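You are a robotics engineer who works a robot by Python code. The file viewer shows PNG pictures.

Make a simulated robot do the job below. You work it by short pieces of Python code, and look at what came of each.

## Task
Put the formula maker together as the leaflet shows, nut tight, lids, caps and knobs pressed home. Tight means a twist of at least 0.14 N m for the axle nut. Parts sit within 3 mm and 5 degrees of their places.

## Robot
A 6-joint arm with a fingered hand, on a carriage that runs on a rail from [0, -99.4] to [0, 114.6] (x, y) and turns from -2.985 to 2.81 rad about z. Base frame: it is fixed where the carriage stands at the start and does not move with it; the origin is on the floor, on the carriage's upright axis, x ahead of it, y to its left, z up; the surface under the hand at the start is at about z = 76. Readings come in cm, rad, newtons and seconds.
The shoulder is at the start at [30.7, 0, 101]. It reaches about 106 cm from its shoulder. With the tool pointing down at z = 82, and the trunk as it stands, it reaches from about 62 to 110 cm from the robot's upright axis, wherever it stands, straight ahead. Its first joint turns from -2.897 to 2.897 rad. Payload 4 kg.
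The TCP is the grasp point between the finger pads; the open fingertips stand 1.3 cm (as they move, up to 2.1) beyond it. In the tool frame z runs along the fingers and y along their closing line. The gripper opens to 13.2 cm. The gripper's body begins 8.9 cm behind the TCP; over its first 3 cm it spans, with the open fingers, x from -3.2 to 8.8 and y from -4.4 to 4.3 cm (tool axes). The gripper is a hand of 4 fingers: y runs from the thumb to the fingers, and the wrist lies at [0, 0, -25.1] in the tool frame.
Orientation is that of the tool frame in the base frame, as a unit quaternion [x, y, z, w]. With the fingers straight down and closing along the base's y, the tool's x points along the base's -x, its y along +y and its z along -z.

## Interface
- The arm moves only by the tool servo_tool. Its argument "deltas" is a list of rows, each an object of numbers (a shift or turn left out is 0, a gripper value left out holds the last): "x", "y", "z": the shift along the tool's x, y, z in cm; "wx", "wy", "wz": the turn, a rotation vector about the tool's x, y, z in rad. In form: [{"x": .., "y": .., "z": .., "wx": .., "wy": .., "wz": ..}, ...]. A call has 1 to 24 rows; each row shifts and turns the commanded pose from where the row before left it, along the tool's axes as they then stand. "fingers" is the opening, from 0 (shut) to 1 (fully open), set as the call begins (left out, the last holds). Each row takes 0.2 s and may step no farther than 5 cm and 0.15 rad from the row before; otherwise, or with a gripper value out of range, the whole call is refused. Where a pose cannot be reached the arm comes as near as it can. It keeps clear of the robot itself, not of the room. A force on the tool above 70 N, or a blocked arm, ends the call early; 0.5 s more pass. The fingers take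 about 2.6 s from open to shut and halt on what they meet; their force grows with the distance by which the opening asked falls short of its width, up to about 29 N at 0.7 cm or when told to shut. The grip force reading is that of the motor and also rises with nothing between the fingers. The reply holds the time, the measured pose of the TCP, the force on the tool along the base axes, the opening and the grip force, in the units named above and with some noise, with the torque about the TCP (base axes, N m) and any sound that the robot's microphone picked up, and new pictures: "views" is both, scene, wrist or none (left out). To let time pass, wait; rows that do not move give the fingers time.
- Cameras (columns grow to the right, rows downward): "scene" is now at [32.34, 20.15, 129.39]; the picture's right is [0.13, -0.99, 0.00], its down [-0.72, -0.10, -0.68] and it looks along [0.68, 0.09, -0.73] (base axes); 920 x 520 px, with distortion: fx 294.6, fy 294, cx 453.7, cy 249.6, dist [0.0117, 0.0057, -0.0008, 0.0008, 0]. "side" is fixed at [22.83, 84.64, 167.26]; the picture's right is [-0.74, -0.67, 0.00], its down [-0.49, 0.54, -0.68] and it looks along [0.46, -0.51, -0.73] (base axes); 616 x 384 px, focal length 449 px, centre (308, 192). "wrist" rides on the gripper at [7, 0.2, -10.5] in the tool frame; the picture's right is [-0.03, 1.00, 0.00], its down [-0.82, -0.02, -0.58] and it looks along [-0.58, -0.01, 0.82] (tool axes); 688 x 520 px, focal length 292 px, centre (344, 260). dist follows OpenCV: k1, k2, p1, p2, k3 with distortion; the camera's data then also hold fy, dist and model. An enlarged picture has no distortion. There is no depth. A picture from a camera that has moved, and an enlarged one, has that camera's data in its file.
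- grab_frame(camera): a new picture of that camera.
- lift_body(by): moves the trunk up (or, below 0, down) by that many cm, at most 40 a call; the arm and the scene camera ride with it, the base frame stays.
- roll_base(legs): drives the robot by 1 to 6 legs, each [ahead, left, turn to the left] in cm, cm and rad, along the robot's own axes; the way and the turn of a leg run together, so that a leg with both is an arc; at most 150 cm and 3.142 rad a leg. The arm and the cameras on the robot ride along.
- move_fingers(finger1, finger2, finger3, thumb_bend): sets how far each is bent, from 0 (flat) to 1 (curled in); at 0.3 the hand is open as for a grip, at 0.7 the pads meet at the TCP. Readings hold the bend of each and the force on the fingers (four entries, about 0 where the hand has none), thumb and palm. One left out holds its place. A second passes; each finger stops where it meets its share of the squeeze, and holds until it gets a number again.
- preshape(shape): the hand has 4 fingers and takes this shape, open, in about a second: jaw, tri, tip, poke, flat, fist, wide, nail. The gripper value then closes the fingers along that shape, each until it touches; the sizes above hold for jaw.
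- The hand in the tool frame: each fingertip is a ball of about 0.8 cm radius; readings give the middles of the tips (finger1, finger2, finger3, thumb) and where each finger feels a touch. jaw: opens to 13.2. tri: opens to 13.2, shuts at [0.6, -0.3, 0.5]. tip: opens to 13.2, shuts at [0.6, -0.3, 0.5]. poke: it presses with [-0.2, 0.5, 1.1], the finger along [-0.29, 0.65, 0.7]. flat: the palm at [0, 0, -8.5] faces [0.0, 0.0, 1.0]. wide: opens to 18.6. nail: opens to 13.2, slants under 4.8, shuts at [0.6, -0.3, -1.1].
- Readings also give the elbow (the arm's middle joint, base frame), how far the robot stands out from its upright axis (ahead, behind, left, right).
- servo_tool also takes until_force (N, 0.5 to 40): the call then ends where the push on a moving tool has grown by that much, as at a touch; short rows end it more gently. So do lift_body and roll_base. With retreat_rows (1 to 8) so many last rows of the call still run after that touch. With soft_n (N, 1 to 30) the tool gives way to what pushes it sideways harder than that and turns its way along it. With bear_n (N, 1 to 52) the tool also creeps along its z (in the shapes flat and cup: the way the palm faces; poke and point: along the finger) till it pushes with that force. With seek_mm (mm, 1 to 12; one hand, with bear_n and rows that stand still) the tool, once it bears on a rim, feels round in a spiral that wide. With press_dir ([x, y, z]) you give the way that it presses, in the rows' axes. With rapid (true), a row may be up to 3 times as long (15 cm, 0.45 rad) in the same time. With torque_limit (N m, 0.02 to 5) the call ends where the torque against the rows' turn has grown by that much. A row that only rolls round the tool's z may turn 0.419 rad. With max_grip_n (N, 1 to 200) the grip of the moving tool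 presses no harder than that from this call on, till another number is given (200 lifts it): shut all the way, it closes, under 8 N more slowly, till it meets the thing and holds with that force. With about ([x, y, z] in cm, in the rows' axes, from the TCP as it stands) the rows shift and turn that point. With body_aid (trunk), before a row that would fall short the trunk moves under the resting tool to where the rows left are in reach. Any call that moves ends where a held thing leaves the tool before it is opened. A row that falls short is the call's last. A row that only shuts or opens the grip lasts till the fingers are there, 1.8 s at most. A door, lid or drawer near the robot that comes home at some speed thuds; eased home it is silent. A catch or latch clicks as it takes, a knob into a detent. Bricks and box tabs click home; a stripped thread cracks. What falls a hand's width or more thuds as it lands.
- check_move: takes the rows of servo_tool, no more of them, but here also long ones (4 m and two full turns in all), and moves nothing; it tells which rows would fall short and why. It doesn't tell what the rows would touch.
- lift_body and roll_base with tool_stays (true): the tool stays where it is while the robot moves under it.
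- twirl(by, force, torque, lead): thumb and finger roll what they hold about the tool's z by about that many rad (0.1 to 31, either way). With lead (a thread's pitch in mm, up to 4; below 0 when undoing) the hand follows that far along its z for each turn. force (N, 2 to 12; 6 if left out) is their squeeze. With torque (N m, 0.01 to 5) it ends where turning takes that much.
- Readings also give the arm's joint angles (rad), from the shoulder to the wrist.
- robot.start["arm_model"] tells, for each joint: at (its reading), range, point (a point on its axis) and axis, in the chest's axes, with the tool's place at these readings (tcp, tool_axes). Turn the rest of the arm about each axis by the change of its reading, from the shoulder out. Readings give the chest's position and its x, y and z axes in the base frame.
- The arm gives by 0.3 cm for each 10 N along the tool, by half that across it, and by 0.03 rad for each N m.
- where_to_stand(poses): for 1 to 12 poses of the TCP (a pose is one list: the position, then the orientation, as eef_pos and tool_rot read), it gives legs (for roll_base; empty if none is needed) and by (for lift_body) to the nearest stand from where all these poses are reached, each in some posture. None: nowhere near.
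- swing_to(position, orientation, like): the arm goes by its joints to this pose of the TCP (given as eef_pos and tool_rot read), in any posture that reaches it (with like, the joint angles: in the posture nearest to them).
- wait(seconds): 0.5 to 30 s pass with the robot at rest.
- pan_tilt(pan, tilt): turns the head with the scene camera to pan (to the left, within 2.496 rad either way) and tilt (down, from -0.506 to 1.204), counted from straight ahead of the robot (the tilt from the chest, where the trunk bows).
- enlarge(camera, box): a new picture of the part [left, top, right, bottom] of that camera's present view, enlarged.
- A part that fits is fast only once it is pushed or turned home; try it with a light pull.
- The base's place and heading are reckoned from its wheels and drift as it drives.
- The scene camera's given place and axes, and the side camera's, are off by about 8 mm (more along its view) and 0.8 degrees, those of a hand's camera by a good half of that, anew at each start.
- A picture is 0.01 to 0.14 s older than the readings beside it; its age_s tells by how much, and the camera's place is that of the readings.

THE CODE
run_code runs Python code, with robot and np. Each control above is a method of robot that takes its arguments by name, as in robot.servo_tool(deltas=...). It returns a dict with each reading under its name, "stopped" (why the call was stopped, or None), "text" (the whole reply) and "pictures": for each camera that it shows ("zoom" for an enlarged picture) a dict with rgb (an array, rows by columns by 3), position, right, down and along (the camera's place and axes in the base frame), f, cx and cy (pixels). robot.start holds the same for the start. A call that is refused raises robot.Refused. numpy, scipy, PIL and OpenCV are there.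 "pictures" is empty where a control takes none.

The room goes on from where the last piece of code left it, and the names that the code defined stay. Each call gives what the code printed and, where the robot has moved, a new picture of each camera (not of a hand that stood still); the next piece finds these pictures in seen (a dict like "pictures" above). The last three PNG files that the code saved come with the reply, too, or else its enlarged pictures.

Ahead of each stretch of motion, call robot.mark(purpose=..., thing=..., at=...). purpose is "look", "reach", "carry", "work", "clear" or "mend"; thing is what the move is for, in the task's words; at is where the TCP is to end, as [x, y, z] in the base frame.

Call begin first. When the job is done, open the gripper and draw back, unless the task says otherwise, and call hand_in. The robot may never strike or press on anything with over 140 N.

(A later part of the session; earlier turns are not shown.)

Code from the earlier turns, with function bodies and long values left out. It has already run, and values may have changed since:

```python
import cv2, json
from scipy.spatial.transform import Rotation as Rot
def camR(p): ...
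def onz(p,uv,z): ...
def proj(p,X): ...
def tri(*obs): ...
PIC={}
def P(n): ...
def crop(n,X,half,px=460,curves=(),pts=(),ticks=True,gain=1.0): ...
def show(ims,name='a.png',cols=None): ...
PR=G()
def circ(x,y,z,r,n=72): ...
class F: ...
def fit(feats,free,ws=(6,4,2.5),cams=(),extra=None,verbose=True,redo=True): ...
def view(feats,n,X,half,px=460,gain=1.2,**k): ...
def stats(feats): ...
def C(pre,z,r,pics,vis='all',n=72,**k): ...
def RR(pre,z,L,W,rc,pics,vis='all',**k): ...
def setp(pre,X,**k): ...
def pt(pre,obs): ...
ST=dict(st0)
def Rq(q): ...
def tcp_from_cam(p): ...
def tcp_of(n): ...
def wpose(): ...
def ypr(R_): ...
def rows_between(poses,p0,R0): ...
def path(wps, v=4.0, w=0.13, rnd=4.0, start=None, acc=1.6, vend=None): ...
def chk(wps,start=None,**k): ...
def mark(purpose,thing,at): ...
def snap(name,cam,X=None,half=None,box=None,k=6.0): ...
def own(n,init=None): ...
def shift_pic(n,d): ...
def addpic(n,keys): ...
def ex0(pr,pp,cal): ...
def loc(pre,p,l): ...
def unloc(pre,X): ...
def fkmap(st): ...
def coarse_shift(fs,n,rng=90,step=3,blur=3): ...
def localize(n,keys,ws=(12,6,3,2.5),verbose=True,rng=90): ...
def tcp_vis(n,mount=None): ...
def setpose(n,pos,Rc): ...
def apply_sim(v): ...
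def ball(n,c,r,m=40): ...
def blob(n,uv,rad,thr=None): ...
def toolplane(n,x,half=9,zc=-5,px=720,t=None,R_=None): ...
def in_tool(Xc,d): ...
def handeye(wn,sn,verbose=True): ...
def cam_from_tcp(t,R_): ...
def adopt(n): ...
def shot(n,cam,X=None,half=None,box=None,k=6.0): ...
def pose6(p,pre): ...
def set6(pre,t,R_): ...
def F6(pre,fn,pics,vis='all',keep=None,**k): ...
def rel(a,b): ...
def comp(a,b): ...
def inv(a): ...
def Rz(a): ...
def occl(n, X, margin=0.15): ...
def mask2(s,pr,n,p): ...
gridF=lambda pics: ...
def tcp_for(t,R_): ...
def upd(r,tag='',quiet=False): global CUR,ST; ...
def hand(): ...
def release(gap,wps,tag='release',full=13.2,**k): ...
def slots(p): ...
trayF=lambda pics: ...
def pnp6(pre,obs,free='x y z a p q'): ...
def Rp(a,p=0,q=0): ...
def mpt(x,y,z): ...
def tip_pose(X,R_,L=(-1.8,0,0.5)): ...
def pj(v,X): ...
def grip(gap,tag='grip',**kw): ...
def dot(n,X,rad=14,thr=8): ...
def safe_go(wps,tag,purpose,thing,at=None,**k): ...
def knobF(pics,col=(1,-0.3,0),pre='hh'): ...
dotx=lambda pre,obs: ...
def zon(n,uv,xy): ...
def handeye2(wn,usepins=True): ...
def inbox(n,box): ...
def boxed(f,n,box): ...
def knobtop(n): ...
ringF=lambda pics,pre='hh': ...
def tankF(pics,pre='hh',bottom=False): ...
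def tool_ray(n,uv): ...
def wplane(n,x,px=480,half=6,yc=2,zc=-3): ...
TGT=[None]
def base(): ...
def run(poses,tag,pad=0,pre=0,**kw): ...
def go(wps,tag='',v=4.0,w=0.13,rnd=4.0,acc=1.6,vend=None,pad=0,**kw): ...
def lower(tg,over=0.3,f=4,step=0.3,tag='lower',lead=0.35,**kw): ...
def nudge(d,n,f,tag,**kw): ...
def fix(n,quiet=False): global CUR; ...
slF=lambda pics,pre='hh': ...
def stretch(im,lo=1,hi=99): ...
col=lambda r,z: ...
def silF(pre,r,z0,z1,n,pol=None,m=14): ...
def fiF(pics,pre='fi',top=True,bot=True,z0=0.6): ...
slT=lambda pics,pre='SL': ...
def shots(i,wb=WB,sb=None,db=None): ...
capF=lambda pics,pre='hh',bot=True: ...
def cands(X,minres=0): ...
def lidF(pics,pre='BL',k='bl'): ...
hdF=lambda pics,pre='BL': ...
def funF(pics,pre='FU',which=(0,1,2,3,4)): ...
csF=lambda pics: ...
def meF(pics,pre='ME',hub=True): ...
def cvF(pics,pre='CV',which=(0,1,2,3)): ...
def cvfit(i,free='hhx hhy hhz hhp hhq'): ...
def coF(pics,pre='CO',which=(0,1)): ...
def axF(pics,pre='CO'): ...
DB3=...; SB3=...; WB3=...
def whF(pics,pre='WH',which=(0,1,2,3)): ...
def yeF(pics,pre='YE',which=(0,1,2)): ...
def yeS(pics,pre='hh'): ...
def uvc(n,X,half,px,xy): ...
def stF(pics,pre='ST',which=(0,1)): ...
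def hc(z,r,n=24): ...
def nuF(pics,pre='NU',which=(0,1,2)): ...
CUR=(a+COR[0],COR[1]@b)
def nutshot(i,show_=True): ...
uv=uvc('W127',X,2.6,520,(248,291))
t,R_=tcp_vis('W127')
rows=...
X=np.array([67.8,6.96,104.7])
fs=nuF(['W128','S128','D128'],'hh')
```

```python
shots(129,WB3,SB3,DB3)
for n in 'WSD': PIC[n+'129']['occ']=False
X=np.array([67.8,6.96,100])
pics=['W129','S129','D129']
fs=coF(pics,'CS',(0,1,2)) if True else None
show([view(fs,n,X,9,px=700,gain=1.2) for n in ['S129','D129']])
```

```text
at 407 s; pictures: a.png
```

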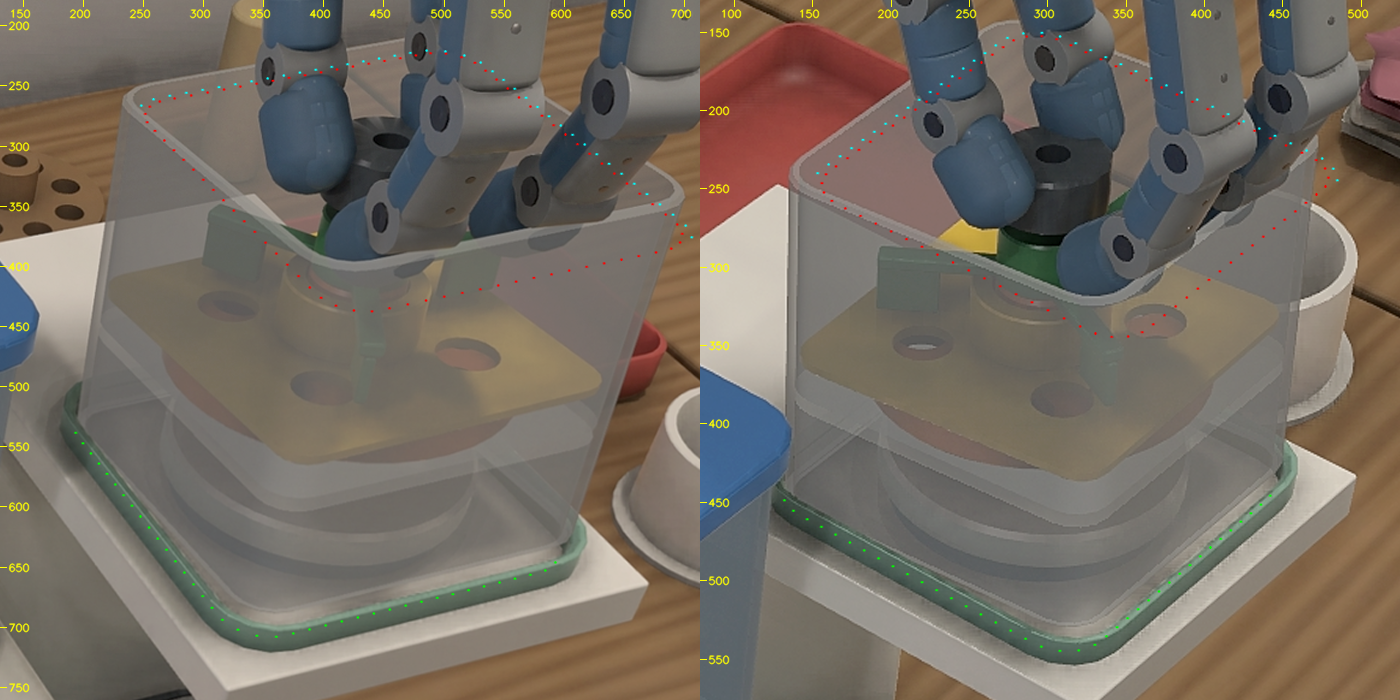

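```python
Rt=Rot.from_euler('y',4.5,degrees=True).as_matrix();piv=np.array([67.83+4.98+0.1,6.98,95.5])
set6('CT',piv+Rt@np.array([-4.98,0,0]),Rt)
fs=coF(['S129','D129'],'CT',(0,2))+coF(['W129'],'CT',(0,))
fit(fs,'CTx CTy CTz CTa CTp CTq',ws=(8,5,3));stats(fs)
fb=coF(['S129','D129'],'CT',(1,))
X=np.array([67.8,6.96,100])
show([view(fs+fb,n,X,8,px=600,gain=1.2) for n in ['S129','D129']]+[view(fs,'W129',[67.8,7,104],7.5,px=600)])
t,R_=pose6(PR,'CT')
for c in ([5,5,0],[5,-5,0],[-5,5,0],[-5,-5,0],[0,0,9.76],[-4.75,0,9.76]): print(c,t+R_@np.array(c))
X=np.array([67.8,6.96,104.7])
o=[(P('W128'),uvc('W128',X,2.6,520,(171,309))),(P('S128'),uvc('S128',X,2.6,520,(244,137))),(P('D128'),uvc('D128',X,2.6,520,(209,148)))]
q,e=tri(*o);print(q,e,CUR[1].T@(q-CUR[0]))
print({k:v for k,v in PR.items() if k[:2] in('cs','sc','se')})
```

```text
CTx=67.76(0.02) CTy=6.93(0.02) CTz=95.93(0.01) CTa=-0.11(0.20) CTp=4.87(0.10) CTq=0.09(0.13)
0 S129:58/0.2 D129:62/0.2 | 1 S129:22/0.6 D129:26/0.2 | 2 W129:11/0.3 | 
[5, 5, 0] [72.748 11.92  95.515]
[5, -5, 0] [72.727  1.92  95.499]
[-5, 5, 0] [62.784 11.939 96.364]
[-5, -5, 0] [62.763  1.939 96.348]
[0, 0, 9.76] [ 68.585   6.912 105.656]
[-4.75, 0, 9.76] [ 63.852   6.921 106.06 ]
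[ 68.63    6.836 105.573] [0.05, 0.03, 0.01] [ 0.335 -1.468 -0.108]
{'csx': 67.80397086468548, 'csy': 6.979545076036384, 'csz': 96.1723808200552, 'csL': 10.845660401944412, 'csW': 11.012009672964675, 'csrc': 1.7448810165256392, 'csa': 0.00366395067391916, 'csLi': 10.267060633548002, 'csWi': 10.294853636192014, 'csb': 95.37897845506345}
at 407 s; pictures: a.png
```

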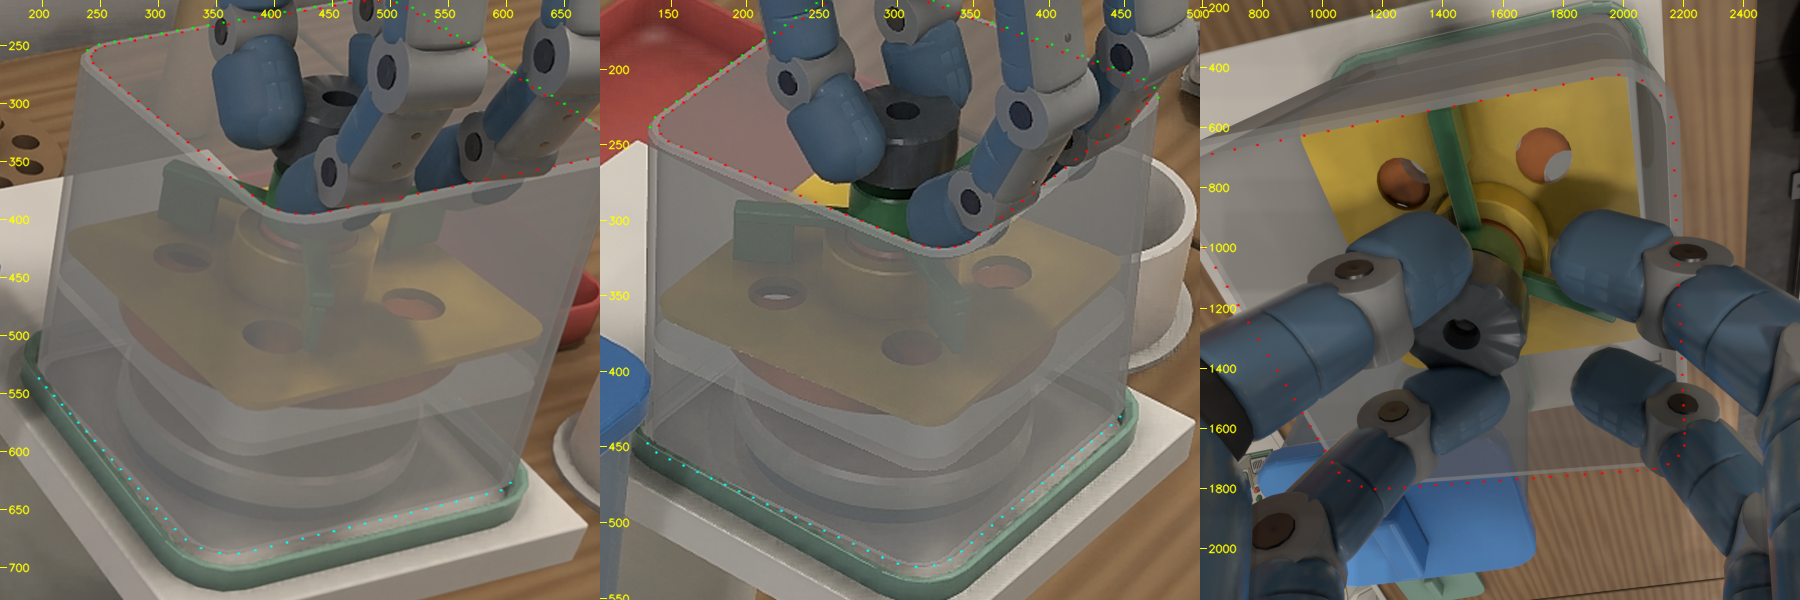

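```python
Xn=np.array([57.36,-5.22,77.8])
cs=[(P(n)['f']/((Xn-P(n)['position'])@camR(P(n))[:,2]),n) for n in cands(Xn,8)]
print(sorted(cs)[::-1][:12])
def topview(n,X,z,half=2.2,px=440,R_=np.eye(3),gain=1.8):
    u=np.linspace(half,-half,px);A,B=np.meshgrid(u,u,indexing='ij')
    Q=np.stack([A,B,np.zeros_like(A)],-1).reshape(-1,3)@R_.T+np.array([X[0],X[1],z])
    uv=proj(P(n),Q).reshape(px,px,2).astype(np.float32)
    im=cv2.remap(P(n)['rgb'],uv[...,0],uv[...,1],cv2.INTER_CUBIC);im=(255*(im/255.)**(1/gain)).astype(np.uint8)
    for r_ in (1.0,1.2,1.47): 
        for a in np.arange(0,360,10): cv2.circle(im,(int(px/2+r_*px/2/half*np.cos(np.radians(a))),int(px/2+r_*px/2/half*np.sin(np.radians(a)))),1,(255,0,0),-1)
    return im
ns=[n for a,n in sorted(cs)[::-1][:5]]
show([topview(n,Xn,77.8) for n in ns]+[topview('W128',[68.63,6.84],105.57,R_=Rt)],cols=3)
```

```text
[(np.float64(144.18164017236757), 'W120'), (np.float64(143.13812925604276), 'W121'), (np.float64(116.91358520210093), 'W13'), (np.float64(116.0321230962914), 'W119'), (np.float64(112.58621405987317), 'W122'), (np.float64(107.45515194567362), 'W18'), (np.float64(103.76923517488285), 'W26'), (np.float64(97.54533457861709), 'W17'), (np.float64(64.63423469339335), 'W89'), (np.float64(64.63423469339335), 'W88'), (np.float64(60.548542236560436), 'W87'), (np.float64(52.54656043254569), 'W105')]
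at 407 s; pictures: a.png
```

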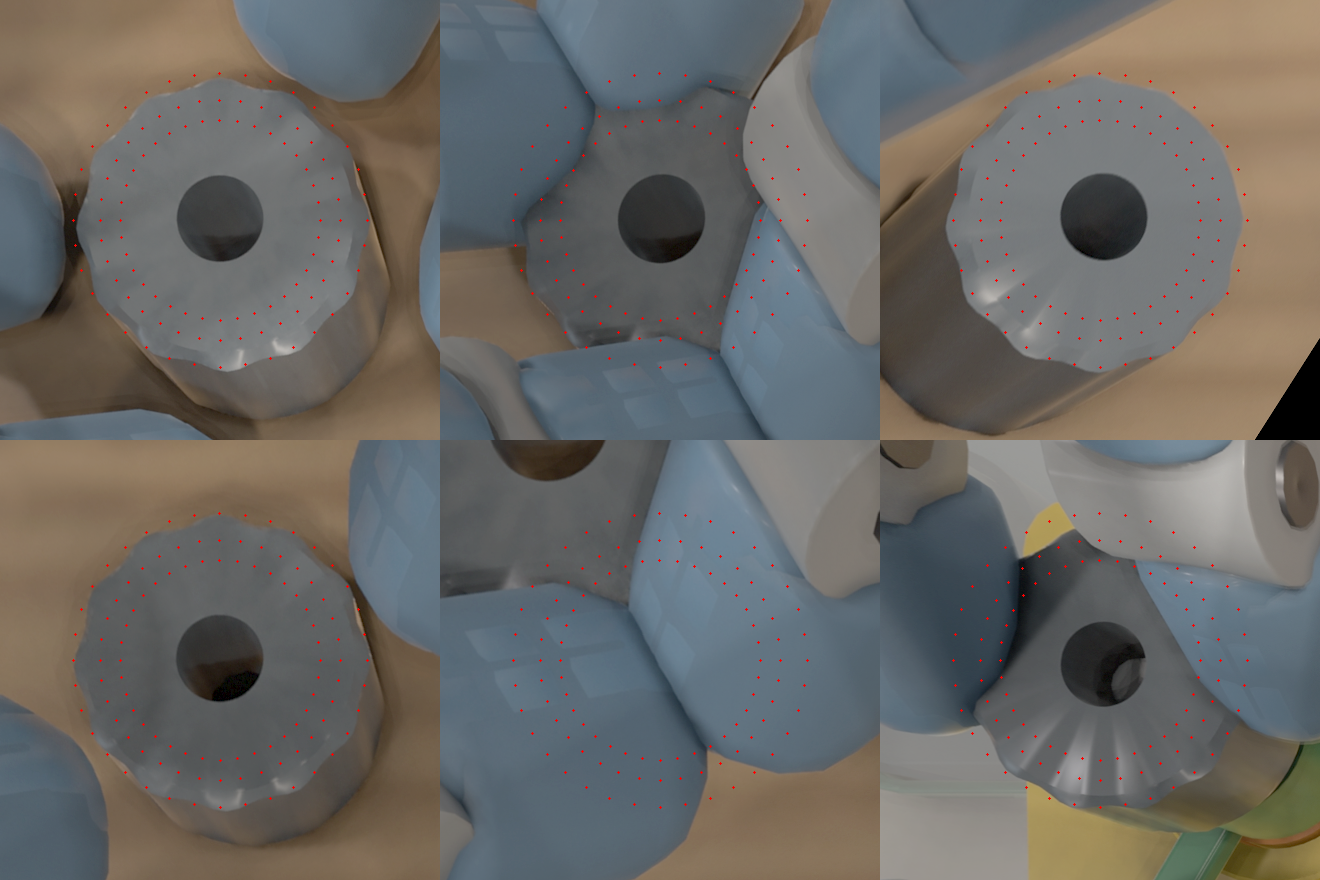

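```python
mark('mend','container',CUR[0])
r=upd(robot.move_fingers(finger3=0.725),'roll1');hand()
def cofit(i,show_=True,pre='CT'):
    shots(i,WB3,SB3,DB3)
    for n in 'WSD': PIC[n+str(i)]['occ']=False
    S,D,W='S%d'%i,'D%d'%i,'W%d'%i
    fs=coF([S,D],pre,(0,2))
    best=None;keep=dict(PR)
    for tilt in (0,2.5,5):
        Rt=Rot.from_euler('y',tilt,degrees=True).as_matrix();piv=np.array([67.8+4.98,6.96,95.5]);set6(pre,piv+Rt@np.array([-4.98,0,0]),Rt)
        fit(fs,' '.join(pre+k for k in 'xyzapq'),ws=(8,5,3),verbose=False)
        sc=sum((np.abs(((proj(P(n),f.geo(PR,n)[0][f.obs[n][0]])-f.obs[n][1])*f.obs[n][2]).sum(1))<0.7).sum() for f in fs for n in f.pics if len(f.obs[n][0]))
        if best is None or sc>best[0]: best=(sc,pose6(PR,pre))
    set6(pre,*best[1]);print(best[0],{k:round(PR[pre+k],2) for k in 'xyzapq'})
    t,R_=best[1];print('axle top in tool',np.round(CUR[1].T@(t+R_@np.array([0,0,9.1])-CUR[0]),2))
    fb=coF([S,D],pre,(1,));X=np.array([67.8,6.96,100])
    if show_: show([view(fs+fb,n,X,8,px=600,gain=1.2) for n in [S,D]]+[crop(W,[67.8,7,104.7],4.5,px=600,gain=1.4)])
cofit(130)
```

```text
[roll1] t=408.1 tcp=[ 67.56   7.28 105.16] ypr=[80.6  0.  -0. ] rd=[ 0.13 -0.03 -0.28] F=[0.8, 1.2, 0.1] T=[0.02, -0.01, 0.01] gap=3.90 grip=0.3 stop=None mean force: [-2.43, 1.62, 3.24]
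   tips [[1.86, 2.65, 0.72], [-1.75, 2.13, 0.51], [-1.75, -0.91, 0.36], [1.64, -2.8, 0.73]] bend [0.58, 0.62, 0.7, 0.61] ff [0.0, 0.0, 0.9, 0.1, 0.0, 0.0] [None, None, [-1.12, -0.72, 0.26], None]
138 {'x': 67.75, 'y': 6.93, 'z': 95.52, 'a': 0.03, 'p': 0.02, 'q': 0.09}
axle top in tool [ 0.33 -0.25  0.54]
at 408 s; pictures: scene, wrist, side, a.png
```

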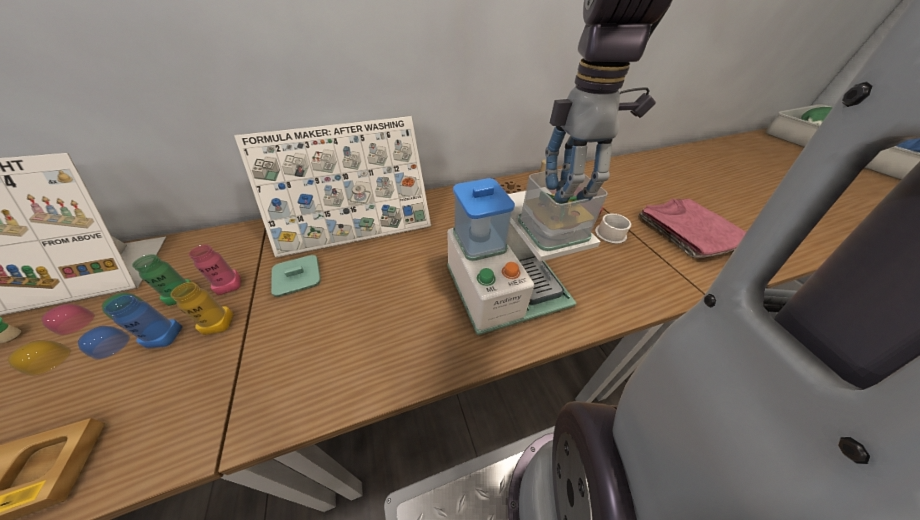

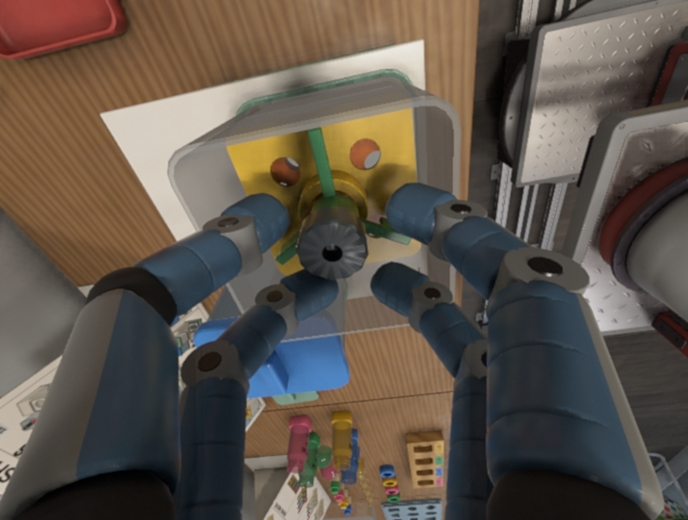

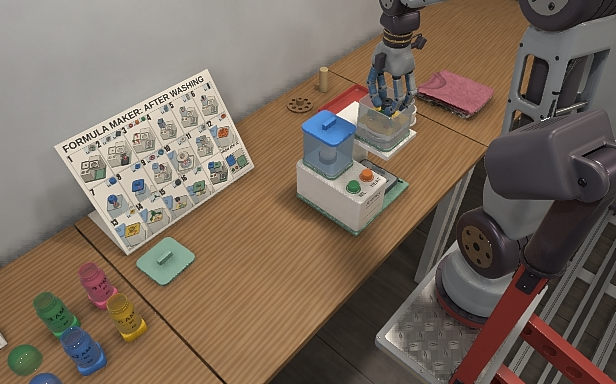

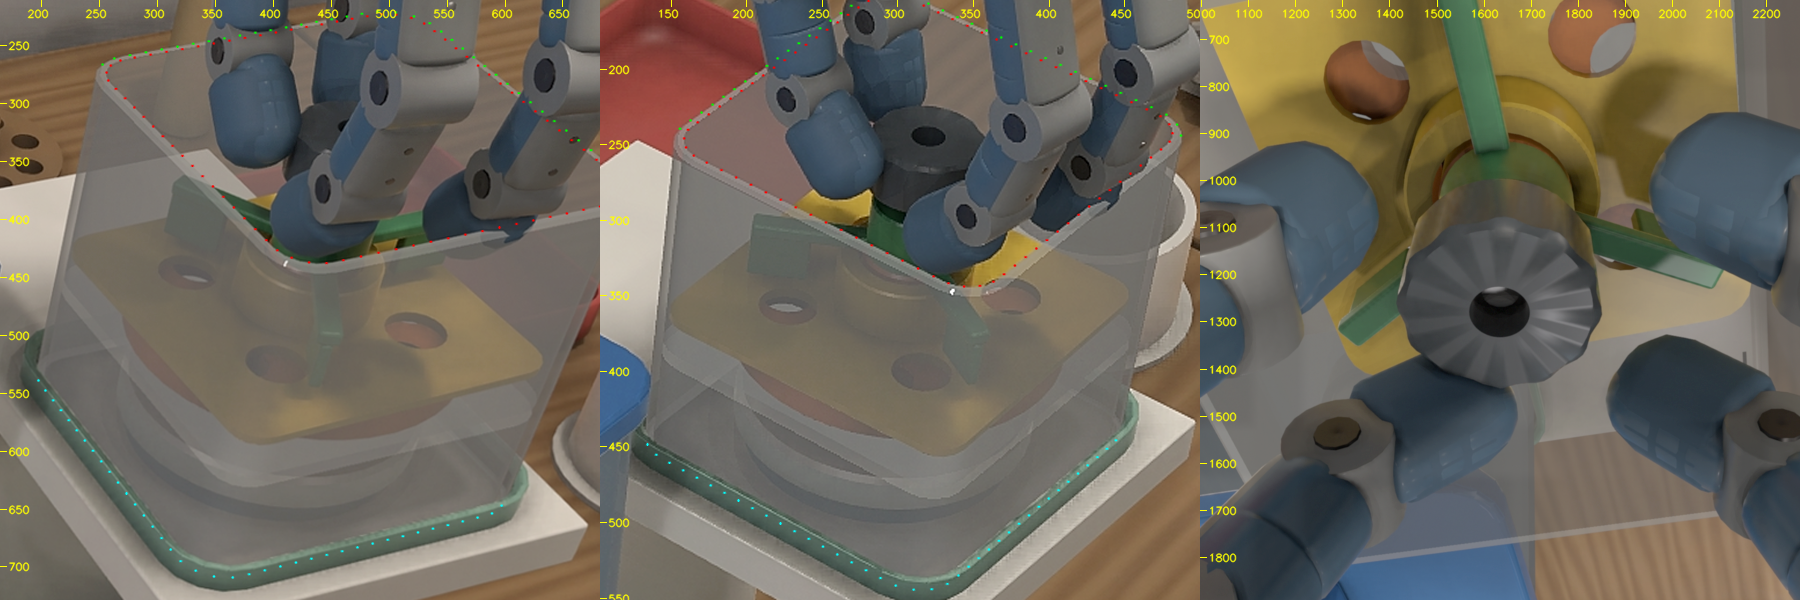

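```python
set6('CS',np.array([67.76,6.94,95.5]),np.eye(3))
mark('work','axle nut',[67.77,6.95,105.2])
rows=[{'y':-0.15},{'x':0.1,'y':-0.1},{'x':0.18,'wz':-0.08},{'wz':-0.25}]+[{'wz':-0.41}]*12+[{'wz':-0.28},{'wz':-0.12}]
r=upd(robot.servo_tool(deltas=rows,fingers=1.9/13.2),'back');hand()
TGT[0]=None
nutshot(131)
X=np.array([67.8,6.96,104.7])
set6('hh',np.array([67.76,6.94,103.9]),np.eye(3))
fs=nuF(['W131','S131','D131'],'hh')
show([view(fs,n,X,2.6,px=520,gain=1.6) for n in ['W131','S131','D131']])
```

```text
[back] t=412.1 tcp=[ 67.74   6.98 105.12] ypr=[44.5  0.  -0. ] rd=[ 0.22 -0.09 -0.22] F=[0.6, -0.2, 0.1] T=[0.02, 0.01, 0.02] gap=1.94 grip=0.2 stop=None 
   tips [[1.8, 1.74, 0.49], [-1.85, 1.79, 0.53], [-1.79, -1.84, 0.47], [1.81, -1.66, 0.5]] bend [0.64, 0.64, 0.64, 0.64] ff [0.0, 0.0, 0.1, 0.1, 0.0, 0.0]
at 412 s; pictures: scene, wrist, side, a.png
```

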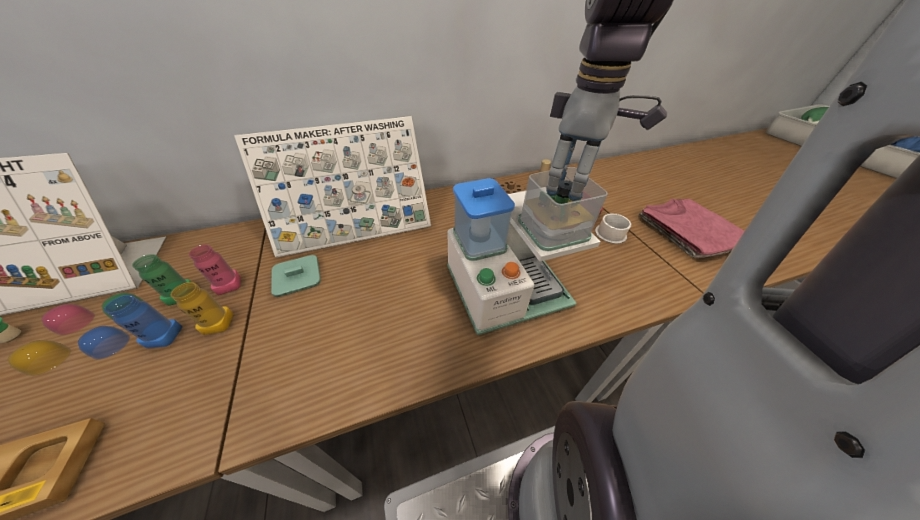

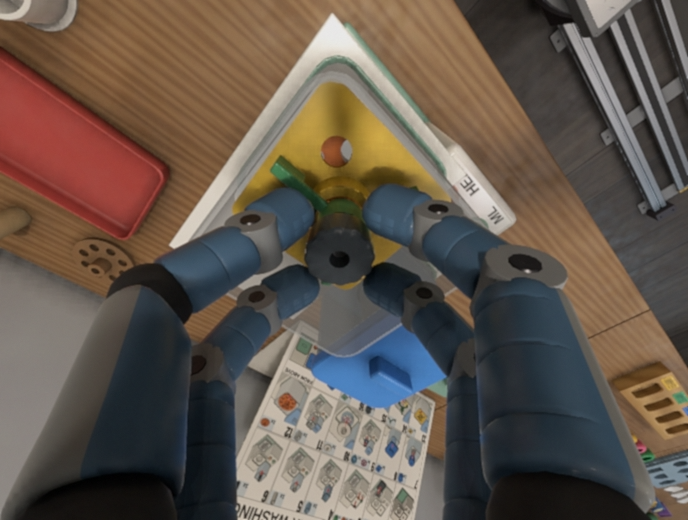

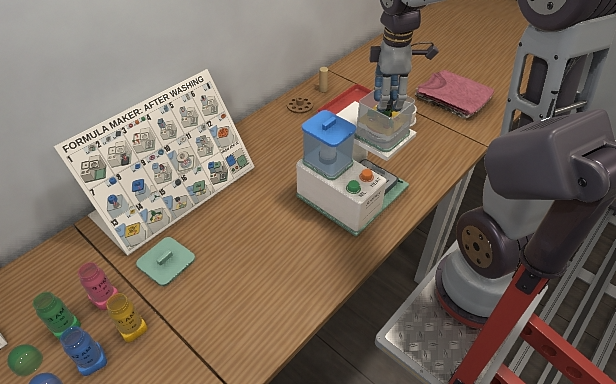

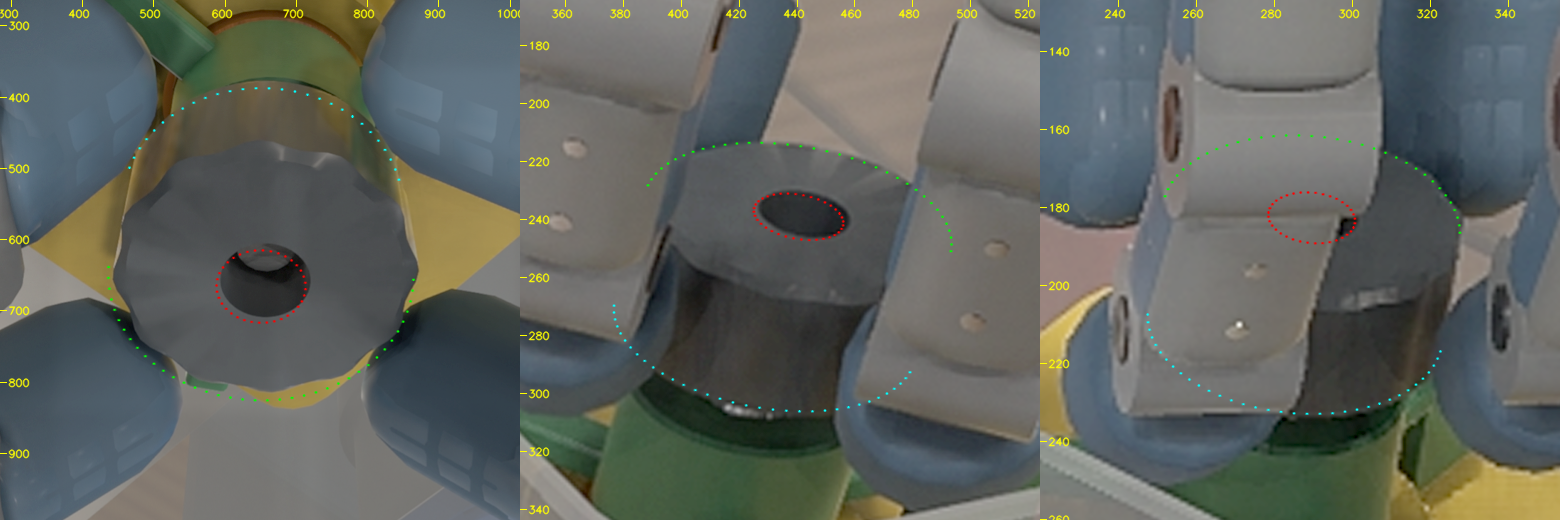

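```python
mark('work','axle nut',[67.77,6.95,105.0])
r=upd(robot.servo_tool(deltas=[{'x':0.0}],fingers=0.2/13.2),'grip');hand()
ff=ST['finger forces']
nutshot(132)
X=np.array([67.8,6.96,104.7])
show([crop(n,X,2.6,px=520,gain=1.6) for n in ['W132','S132','D132']])
```

```text
[grip] t=413.2 tcp=[ 67.74   6.98 105.2 ] ypr=[44.2 -0.  -0.1] rd=[ 0.17 -0.2  -0.19] F=[0.3, 0.1, 0.8] T=[0.01, -0.01, -0.02] gap=0.13 grip=8.8 stop=None mean force: [0.18, -0.02, 0.39]
   tips [[1.77, 0.76, 0.69], [-1.8, 1.27, 0.54], [-1.84, -1.05, 0.68], [1.77, -1.15, 0.6]] bend [0.69, 0.67, 0.68, 0.69] ff [2.8, 0.1, 3.4, 0.1, 0.3, 0.0] [[1.3, 0.49, 0.64], None, [-1.33, -0.84, 0.76], [1.18, -0.69, 0.6]]
at 413 s; pictures: scene, wrist, side, a.png
```

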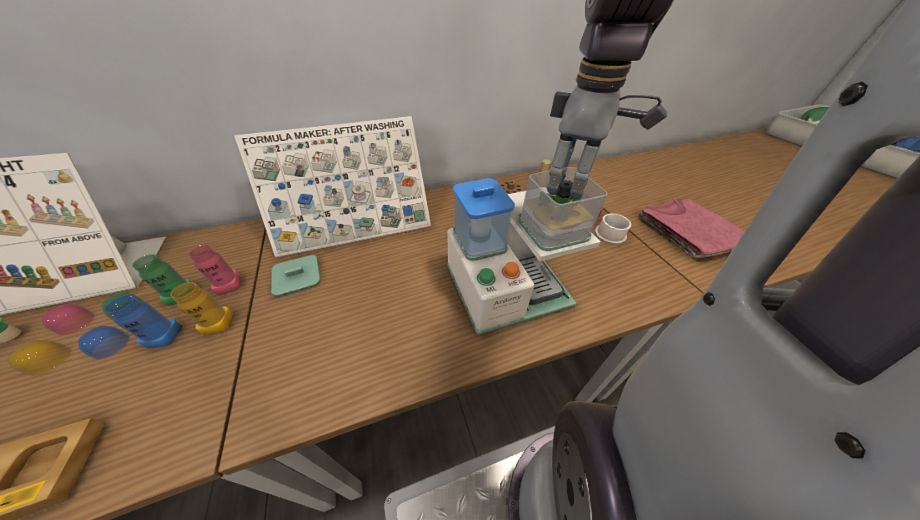

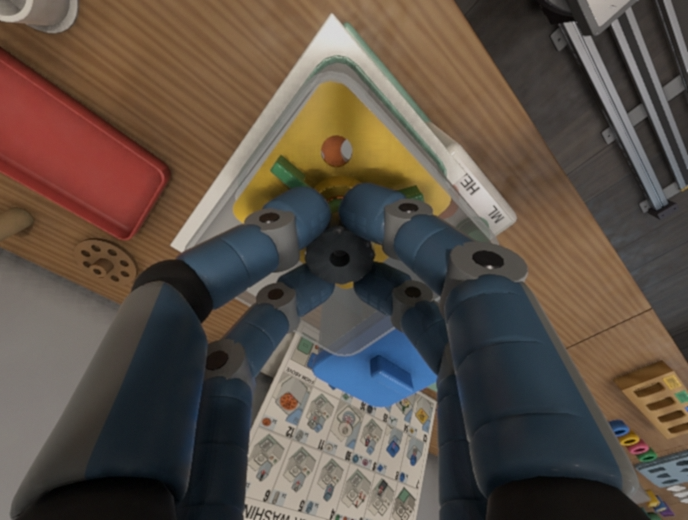

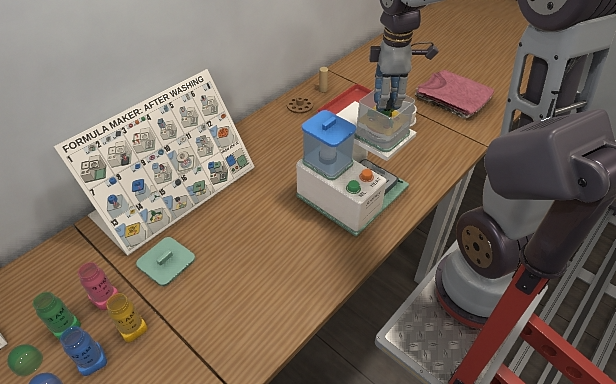

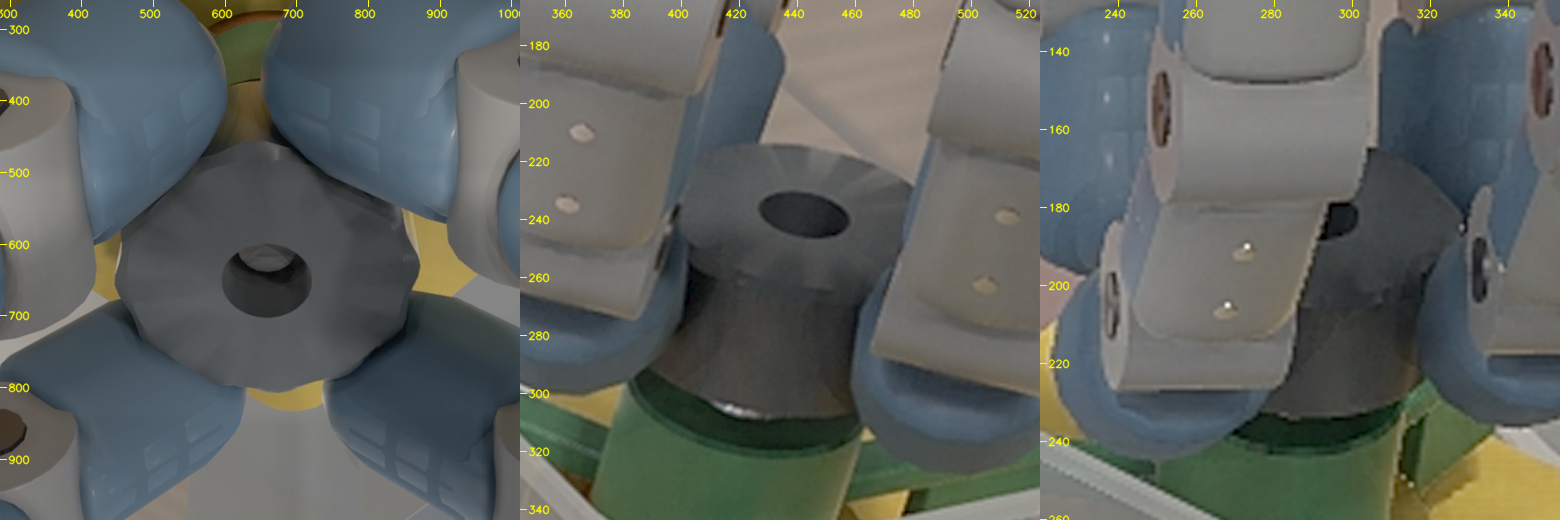

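```python
rows=[{'wz':a} for a in [0.1,0.22]+[0.3]*17+[0.18,0.08]]
print(sum(r['wz'] for r in rows))
r=upd(robot.servo_tool(deltas=rows,bear_n=2,torque_limit=0.15),'turn2');hand()
TGT[0]=None
nutshot(133)
X=np.array([67.8,6.96,104.7])
fs=nuF(['W133','S133','D133'],'hh')
show([view(fs,n,X,2.6,px=520,gain=1.6) for n in ['W133','S133','D133']])
```

```text
5.68
[turn2] t=417.8 tcp=[ 67.74   7.03 104.81] ypr=[78.8 -0.  -0.3] rd=[ 0.22 -0.06 -0.19] F=[-2.3, 3.4, 3.2] T=[-0.01, -0.02, 0.04] gap=0.09 grip=15.7 stop=None 
   tips [[1.82, 0.44, 0.45], [-1.82, 0.73, 0.31], [-1.83, -0.68, 0.51], [1.85, -0.04, 0.14]] bend [0.71, 0.71, 0.71, 0.74] ff [37.7, 13.4, 26.1, 0.0, 0.1, 0.0] [[1.64, 0.34, 0.56], [-1.35, 0.45, 0.37], [-1.4, -0.53, 0.81], None]
at 418 s; pictures: scene, wrist, side, a.png
```

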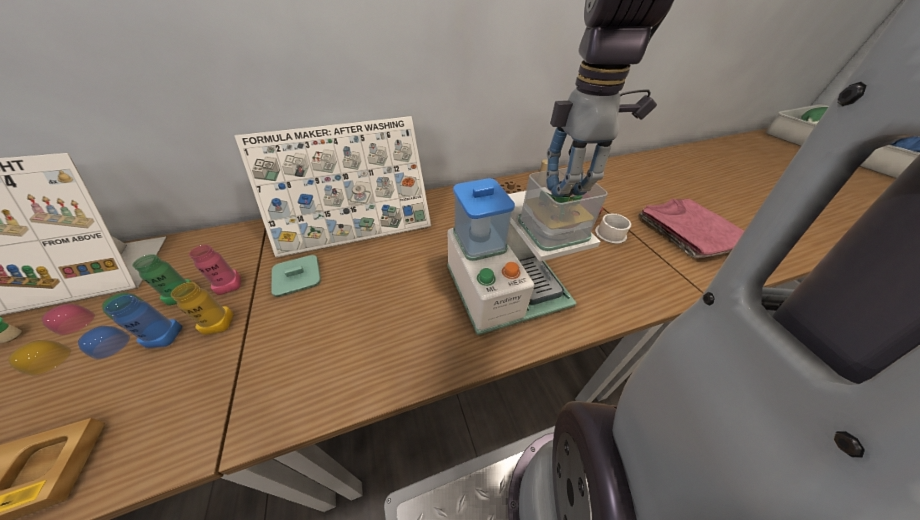

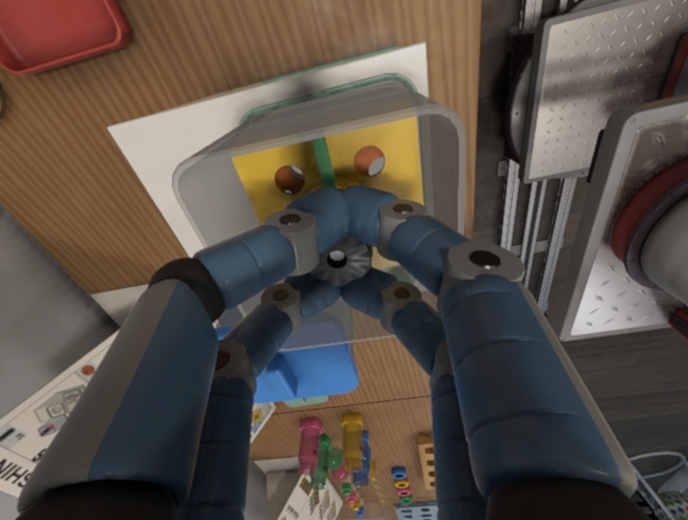

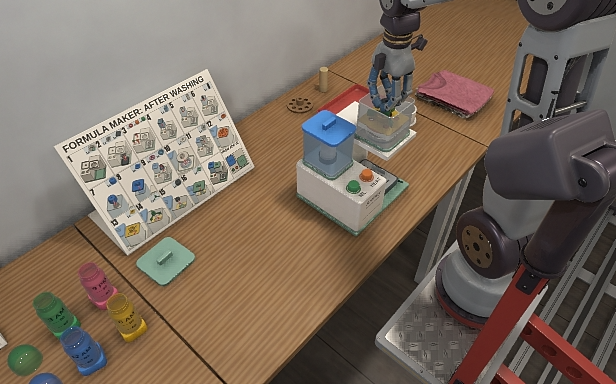

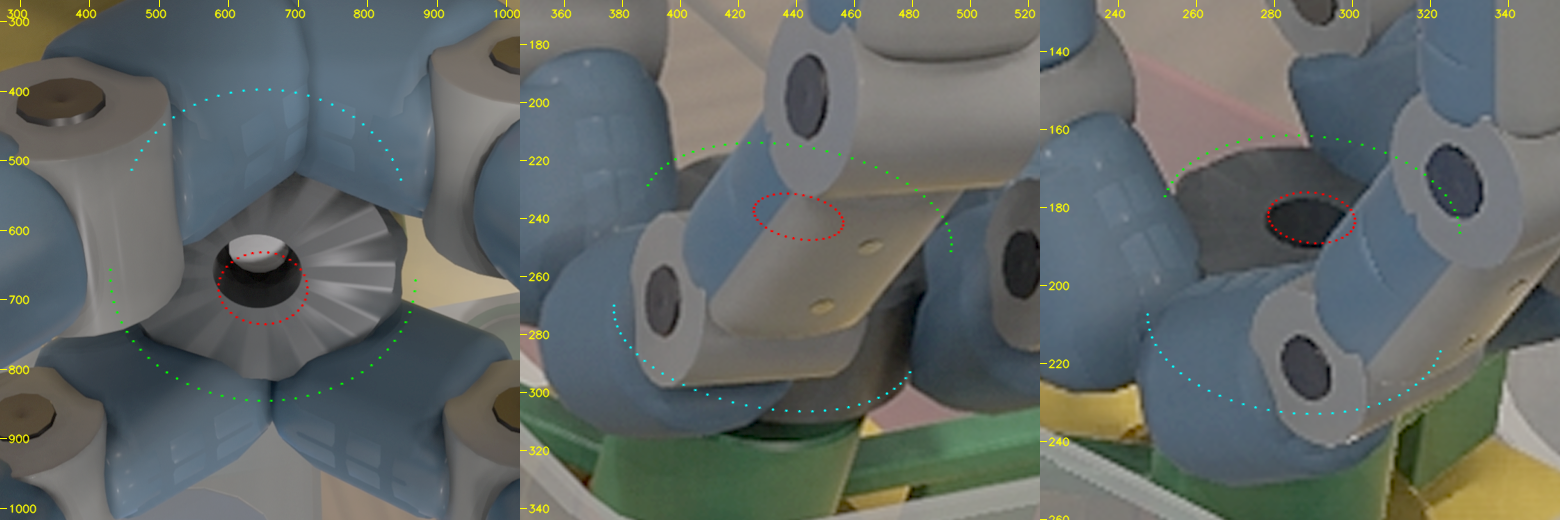

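```python
mark('work','axle nut',[67.77,6.95,105.1])
r=upd(robot.move_fingers(finger2=0.645,thumb_bend=0.645),'rel a');hand()
if np.hypot(*ST['contact_force'][:2])<6:
    r=upd(robot.move_fingers(finger1=0.645,finger3=0.645),'rel b');hand()
cofit(134)
```

```text
[rel a] t=419.0 tcp=[ 67.7    7.01 104.77] ypr=[78.7 -0.   0.3] rd=[ 0.3  -0.05 -0.19] F=[0.2, 1.8, 1.7] T=[0.01, 0.05, 0.02] gap=1.69 grip=21.7 stop=None mean force: [-0.56, 1.73, 2.24]
   tips [[1.82, 0.44, 0.45], [-1.83, 1.92, 0.3], [-1.8, -0.79, 0.46], [1.6, -2.68, 0.74]] bend [0.71, 0.64, 0.7, 0.61] ff [21.0, 0.0, 22.3, 0.1, 0.1, 0.0] [[1.36, 0.36, 0.77], None, [-1.44, -0.59, 0.68], None]
[rel b] t=420.2 tcp=[ 67.73   6.98 104.73] ypr=[78.7 -0.   0.2] rd=[ 0.25 -0.02 -0.29] F=[0.3, 0.5, 0.7] T=[0.0, 0.01, 0.02] gap=2.13 grip=0.0 stop=None mean force: [0.28, 0.29, 0.63]
   tips [[1.83, 1.8, 0.62], [-1.82, 1.75, 0.48], [-1.83, -1.84, 0.48], [1.86, -1.78, 0.56]] bend [0.64, 0.64, 0.64, 0.64] ff [0.0, 0.1, 0.0, 0.0, 0.0, 0.0] 
154 {'x': 67.77, 'y': 6.94, 'z': 95.52, 'a': -0.14, 'p': 0.03, 'q': 0.07}
axle top in tool [ 0.04 -0.05  0.11]
at 420 s; pictures: scene, wrist, side, a.png
```

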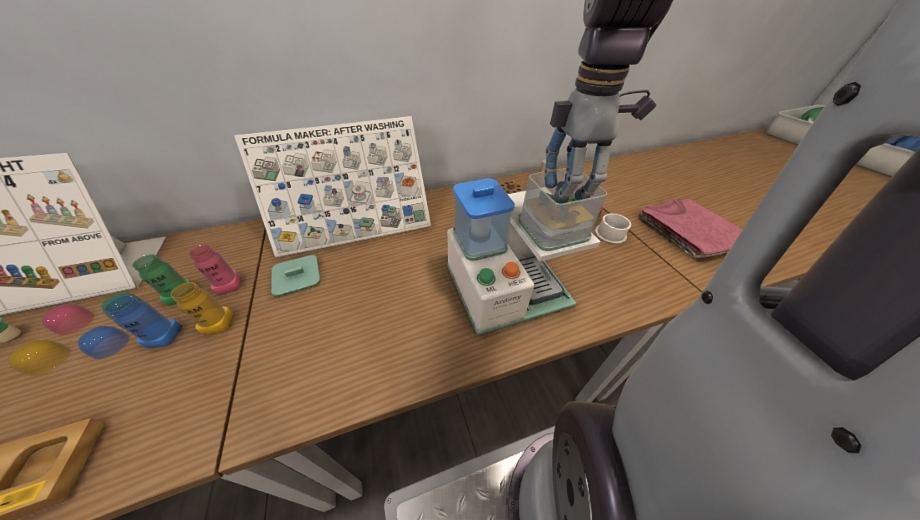

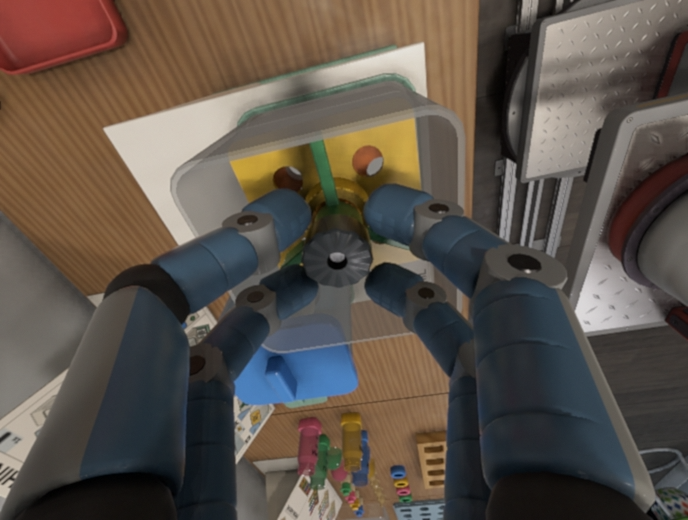

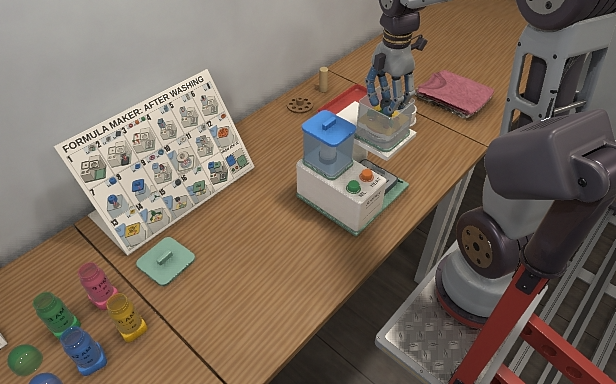

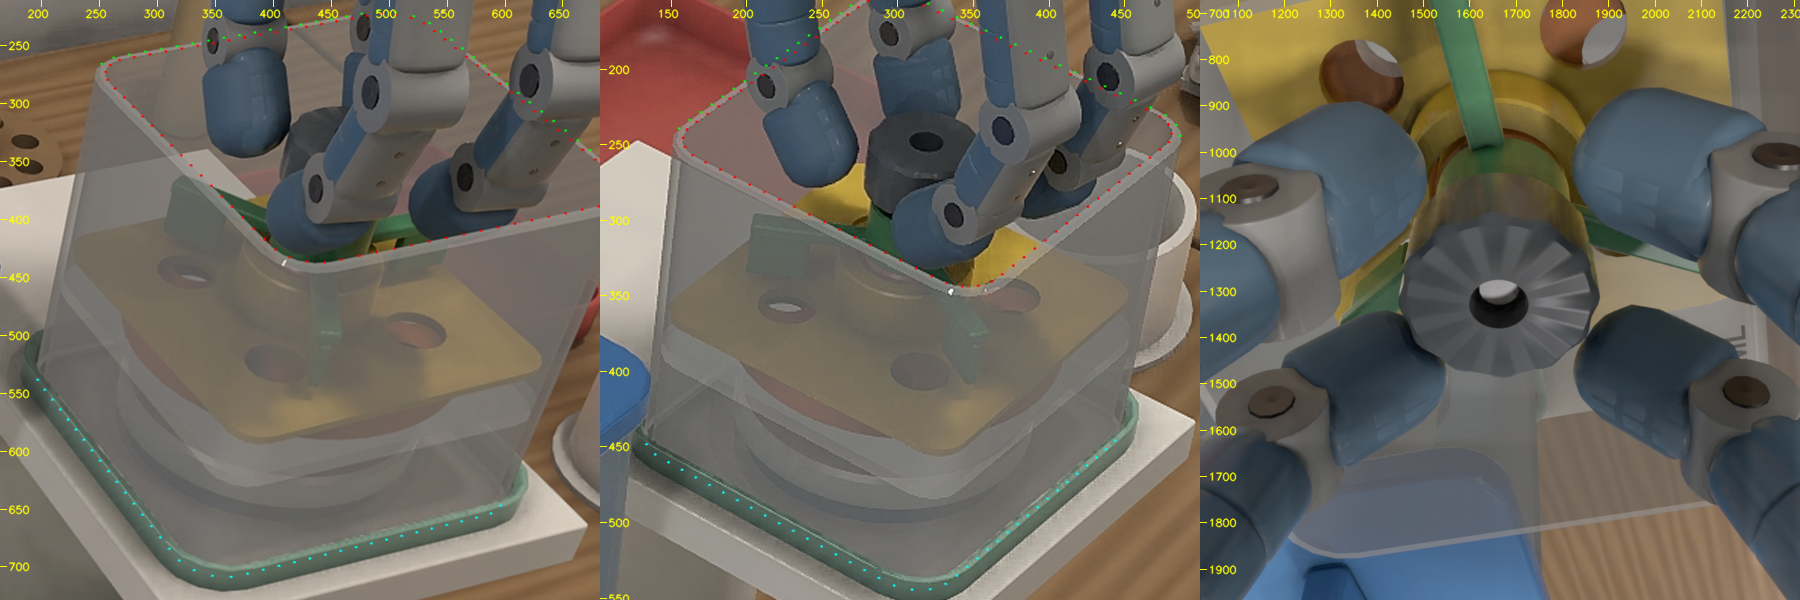

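```python
def windback(z,tag):
    d=CUR[1].T@(np.array([67.76,6.96,z])-CUR[0])
    allow=ST['joints allow a turn about the tool\'s z of'] if 'joints allow a turn about the tool\'s z of' in ST else None
    tot=min(5.68,ST['joint angles'][6]+2.80)
    rows=[{'x':float(d[0]),'y':float(d[1]),'z':float(d[2]),'wz':-0.1},{'wz':-0.26}]+[{'wz':-(tot-0.76)/12}]*12+[{'wz':-0.28},{'wz':-0.12}]
    r=upd(robot.servo_tool(deltas=rows),tag);TGT[0]=None;return r
def nutz(i):
    nutshot(i);S='S%d'%i;W='W%d'%i
    f=[F6('hh',lambda p:circ(0,0,p.nH,p.nuri,36),[S],pol=(1,1,1))]
    g=[F6('hb',lambda p:circ(0,0,0,1.15,48),[S],'near',pol=(-1,-1,-1))]
    return f,g
print(ST['joint angles'])
mark('work','axle nut',[67.77,6.95,105.0])
windback(105.05,'back');hand()
nutshot(135)
r=upd(robot.move_fingers(finger1=0.695,finger3=0.695),'grip');hand()
X=np.array([67.8,6.96,104.7])
set6('hh',np.array([67.77,6.94,103.78]),np.eye(3))
fs=nuF(['W135','S135','D135'],'hh')
show([view(fs,n,X,2.6,px=520,gain=1.6) for n in ['W135','S135','D135']])
```

```text
[0.426, 0.07, 0.0, 2.026, -0.002, 1.049, 2.913]
[back] t=423.8 tcp=[ 67.84   6.94 105.12] ypr=[44.5 -0.1 -0.2] rd=[ 0.18 -0.05 -0.21] F=[-0.8, 0.5, 0.4] T=[-0.04, 0.02, 0.01] gap=2.13 grip=0.0 stop=None 
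   tips [[1.83, 1.8, 0.62], [-1.82, 1.75, 0.48], [-1.83, -1.84, 0.48], [1.86, -1.78, 0.56]] bend [0.64, 0.64, 0.64, 0.64] ff [0.0, 0.0, 0.1, 0.0, 0.1, 0.0] 
[grip] t=425.1 tcp=[ 67.83   6.94 105.12] ypr=[44.2 -0.1 -0.2] rd=[ 0.2  -0.09 -0.19] F=[0.3, 0.4, 1.0] T=[-0.01, -0.01, -0.06] gap=1.25 grip=3.8 stop=None mean force: [-0.03, 0.05, 0.14]
   tips [[1.75, 0.91, 0.51], [-1.82, 1.75, 0.48], [-1.87, -0.98, 0.57], [1.86, -1.78, 0.56]] bend [0.69, 0.64, 0.69, 0.64] ff [3.9, 0.0, 4.0, 0.0, 0.0, 0.1] [[1.34, 0.71, 0.64], None, [-1.34, -0.73, 0.57], None]
at 425 s; pictures: scene, wrist, side, a.png
```

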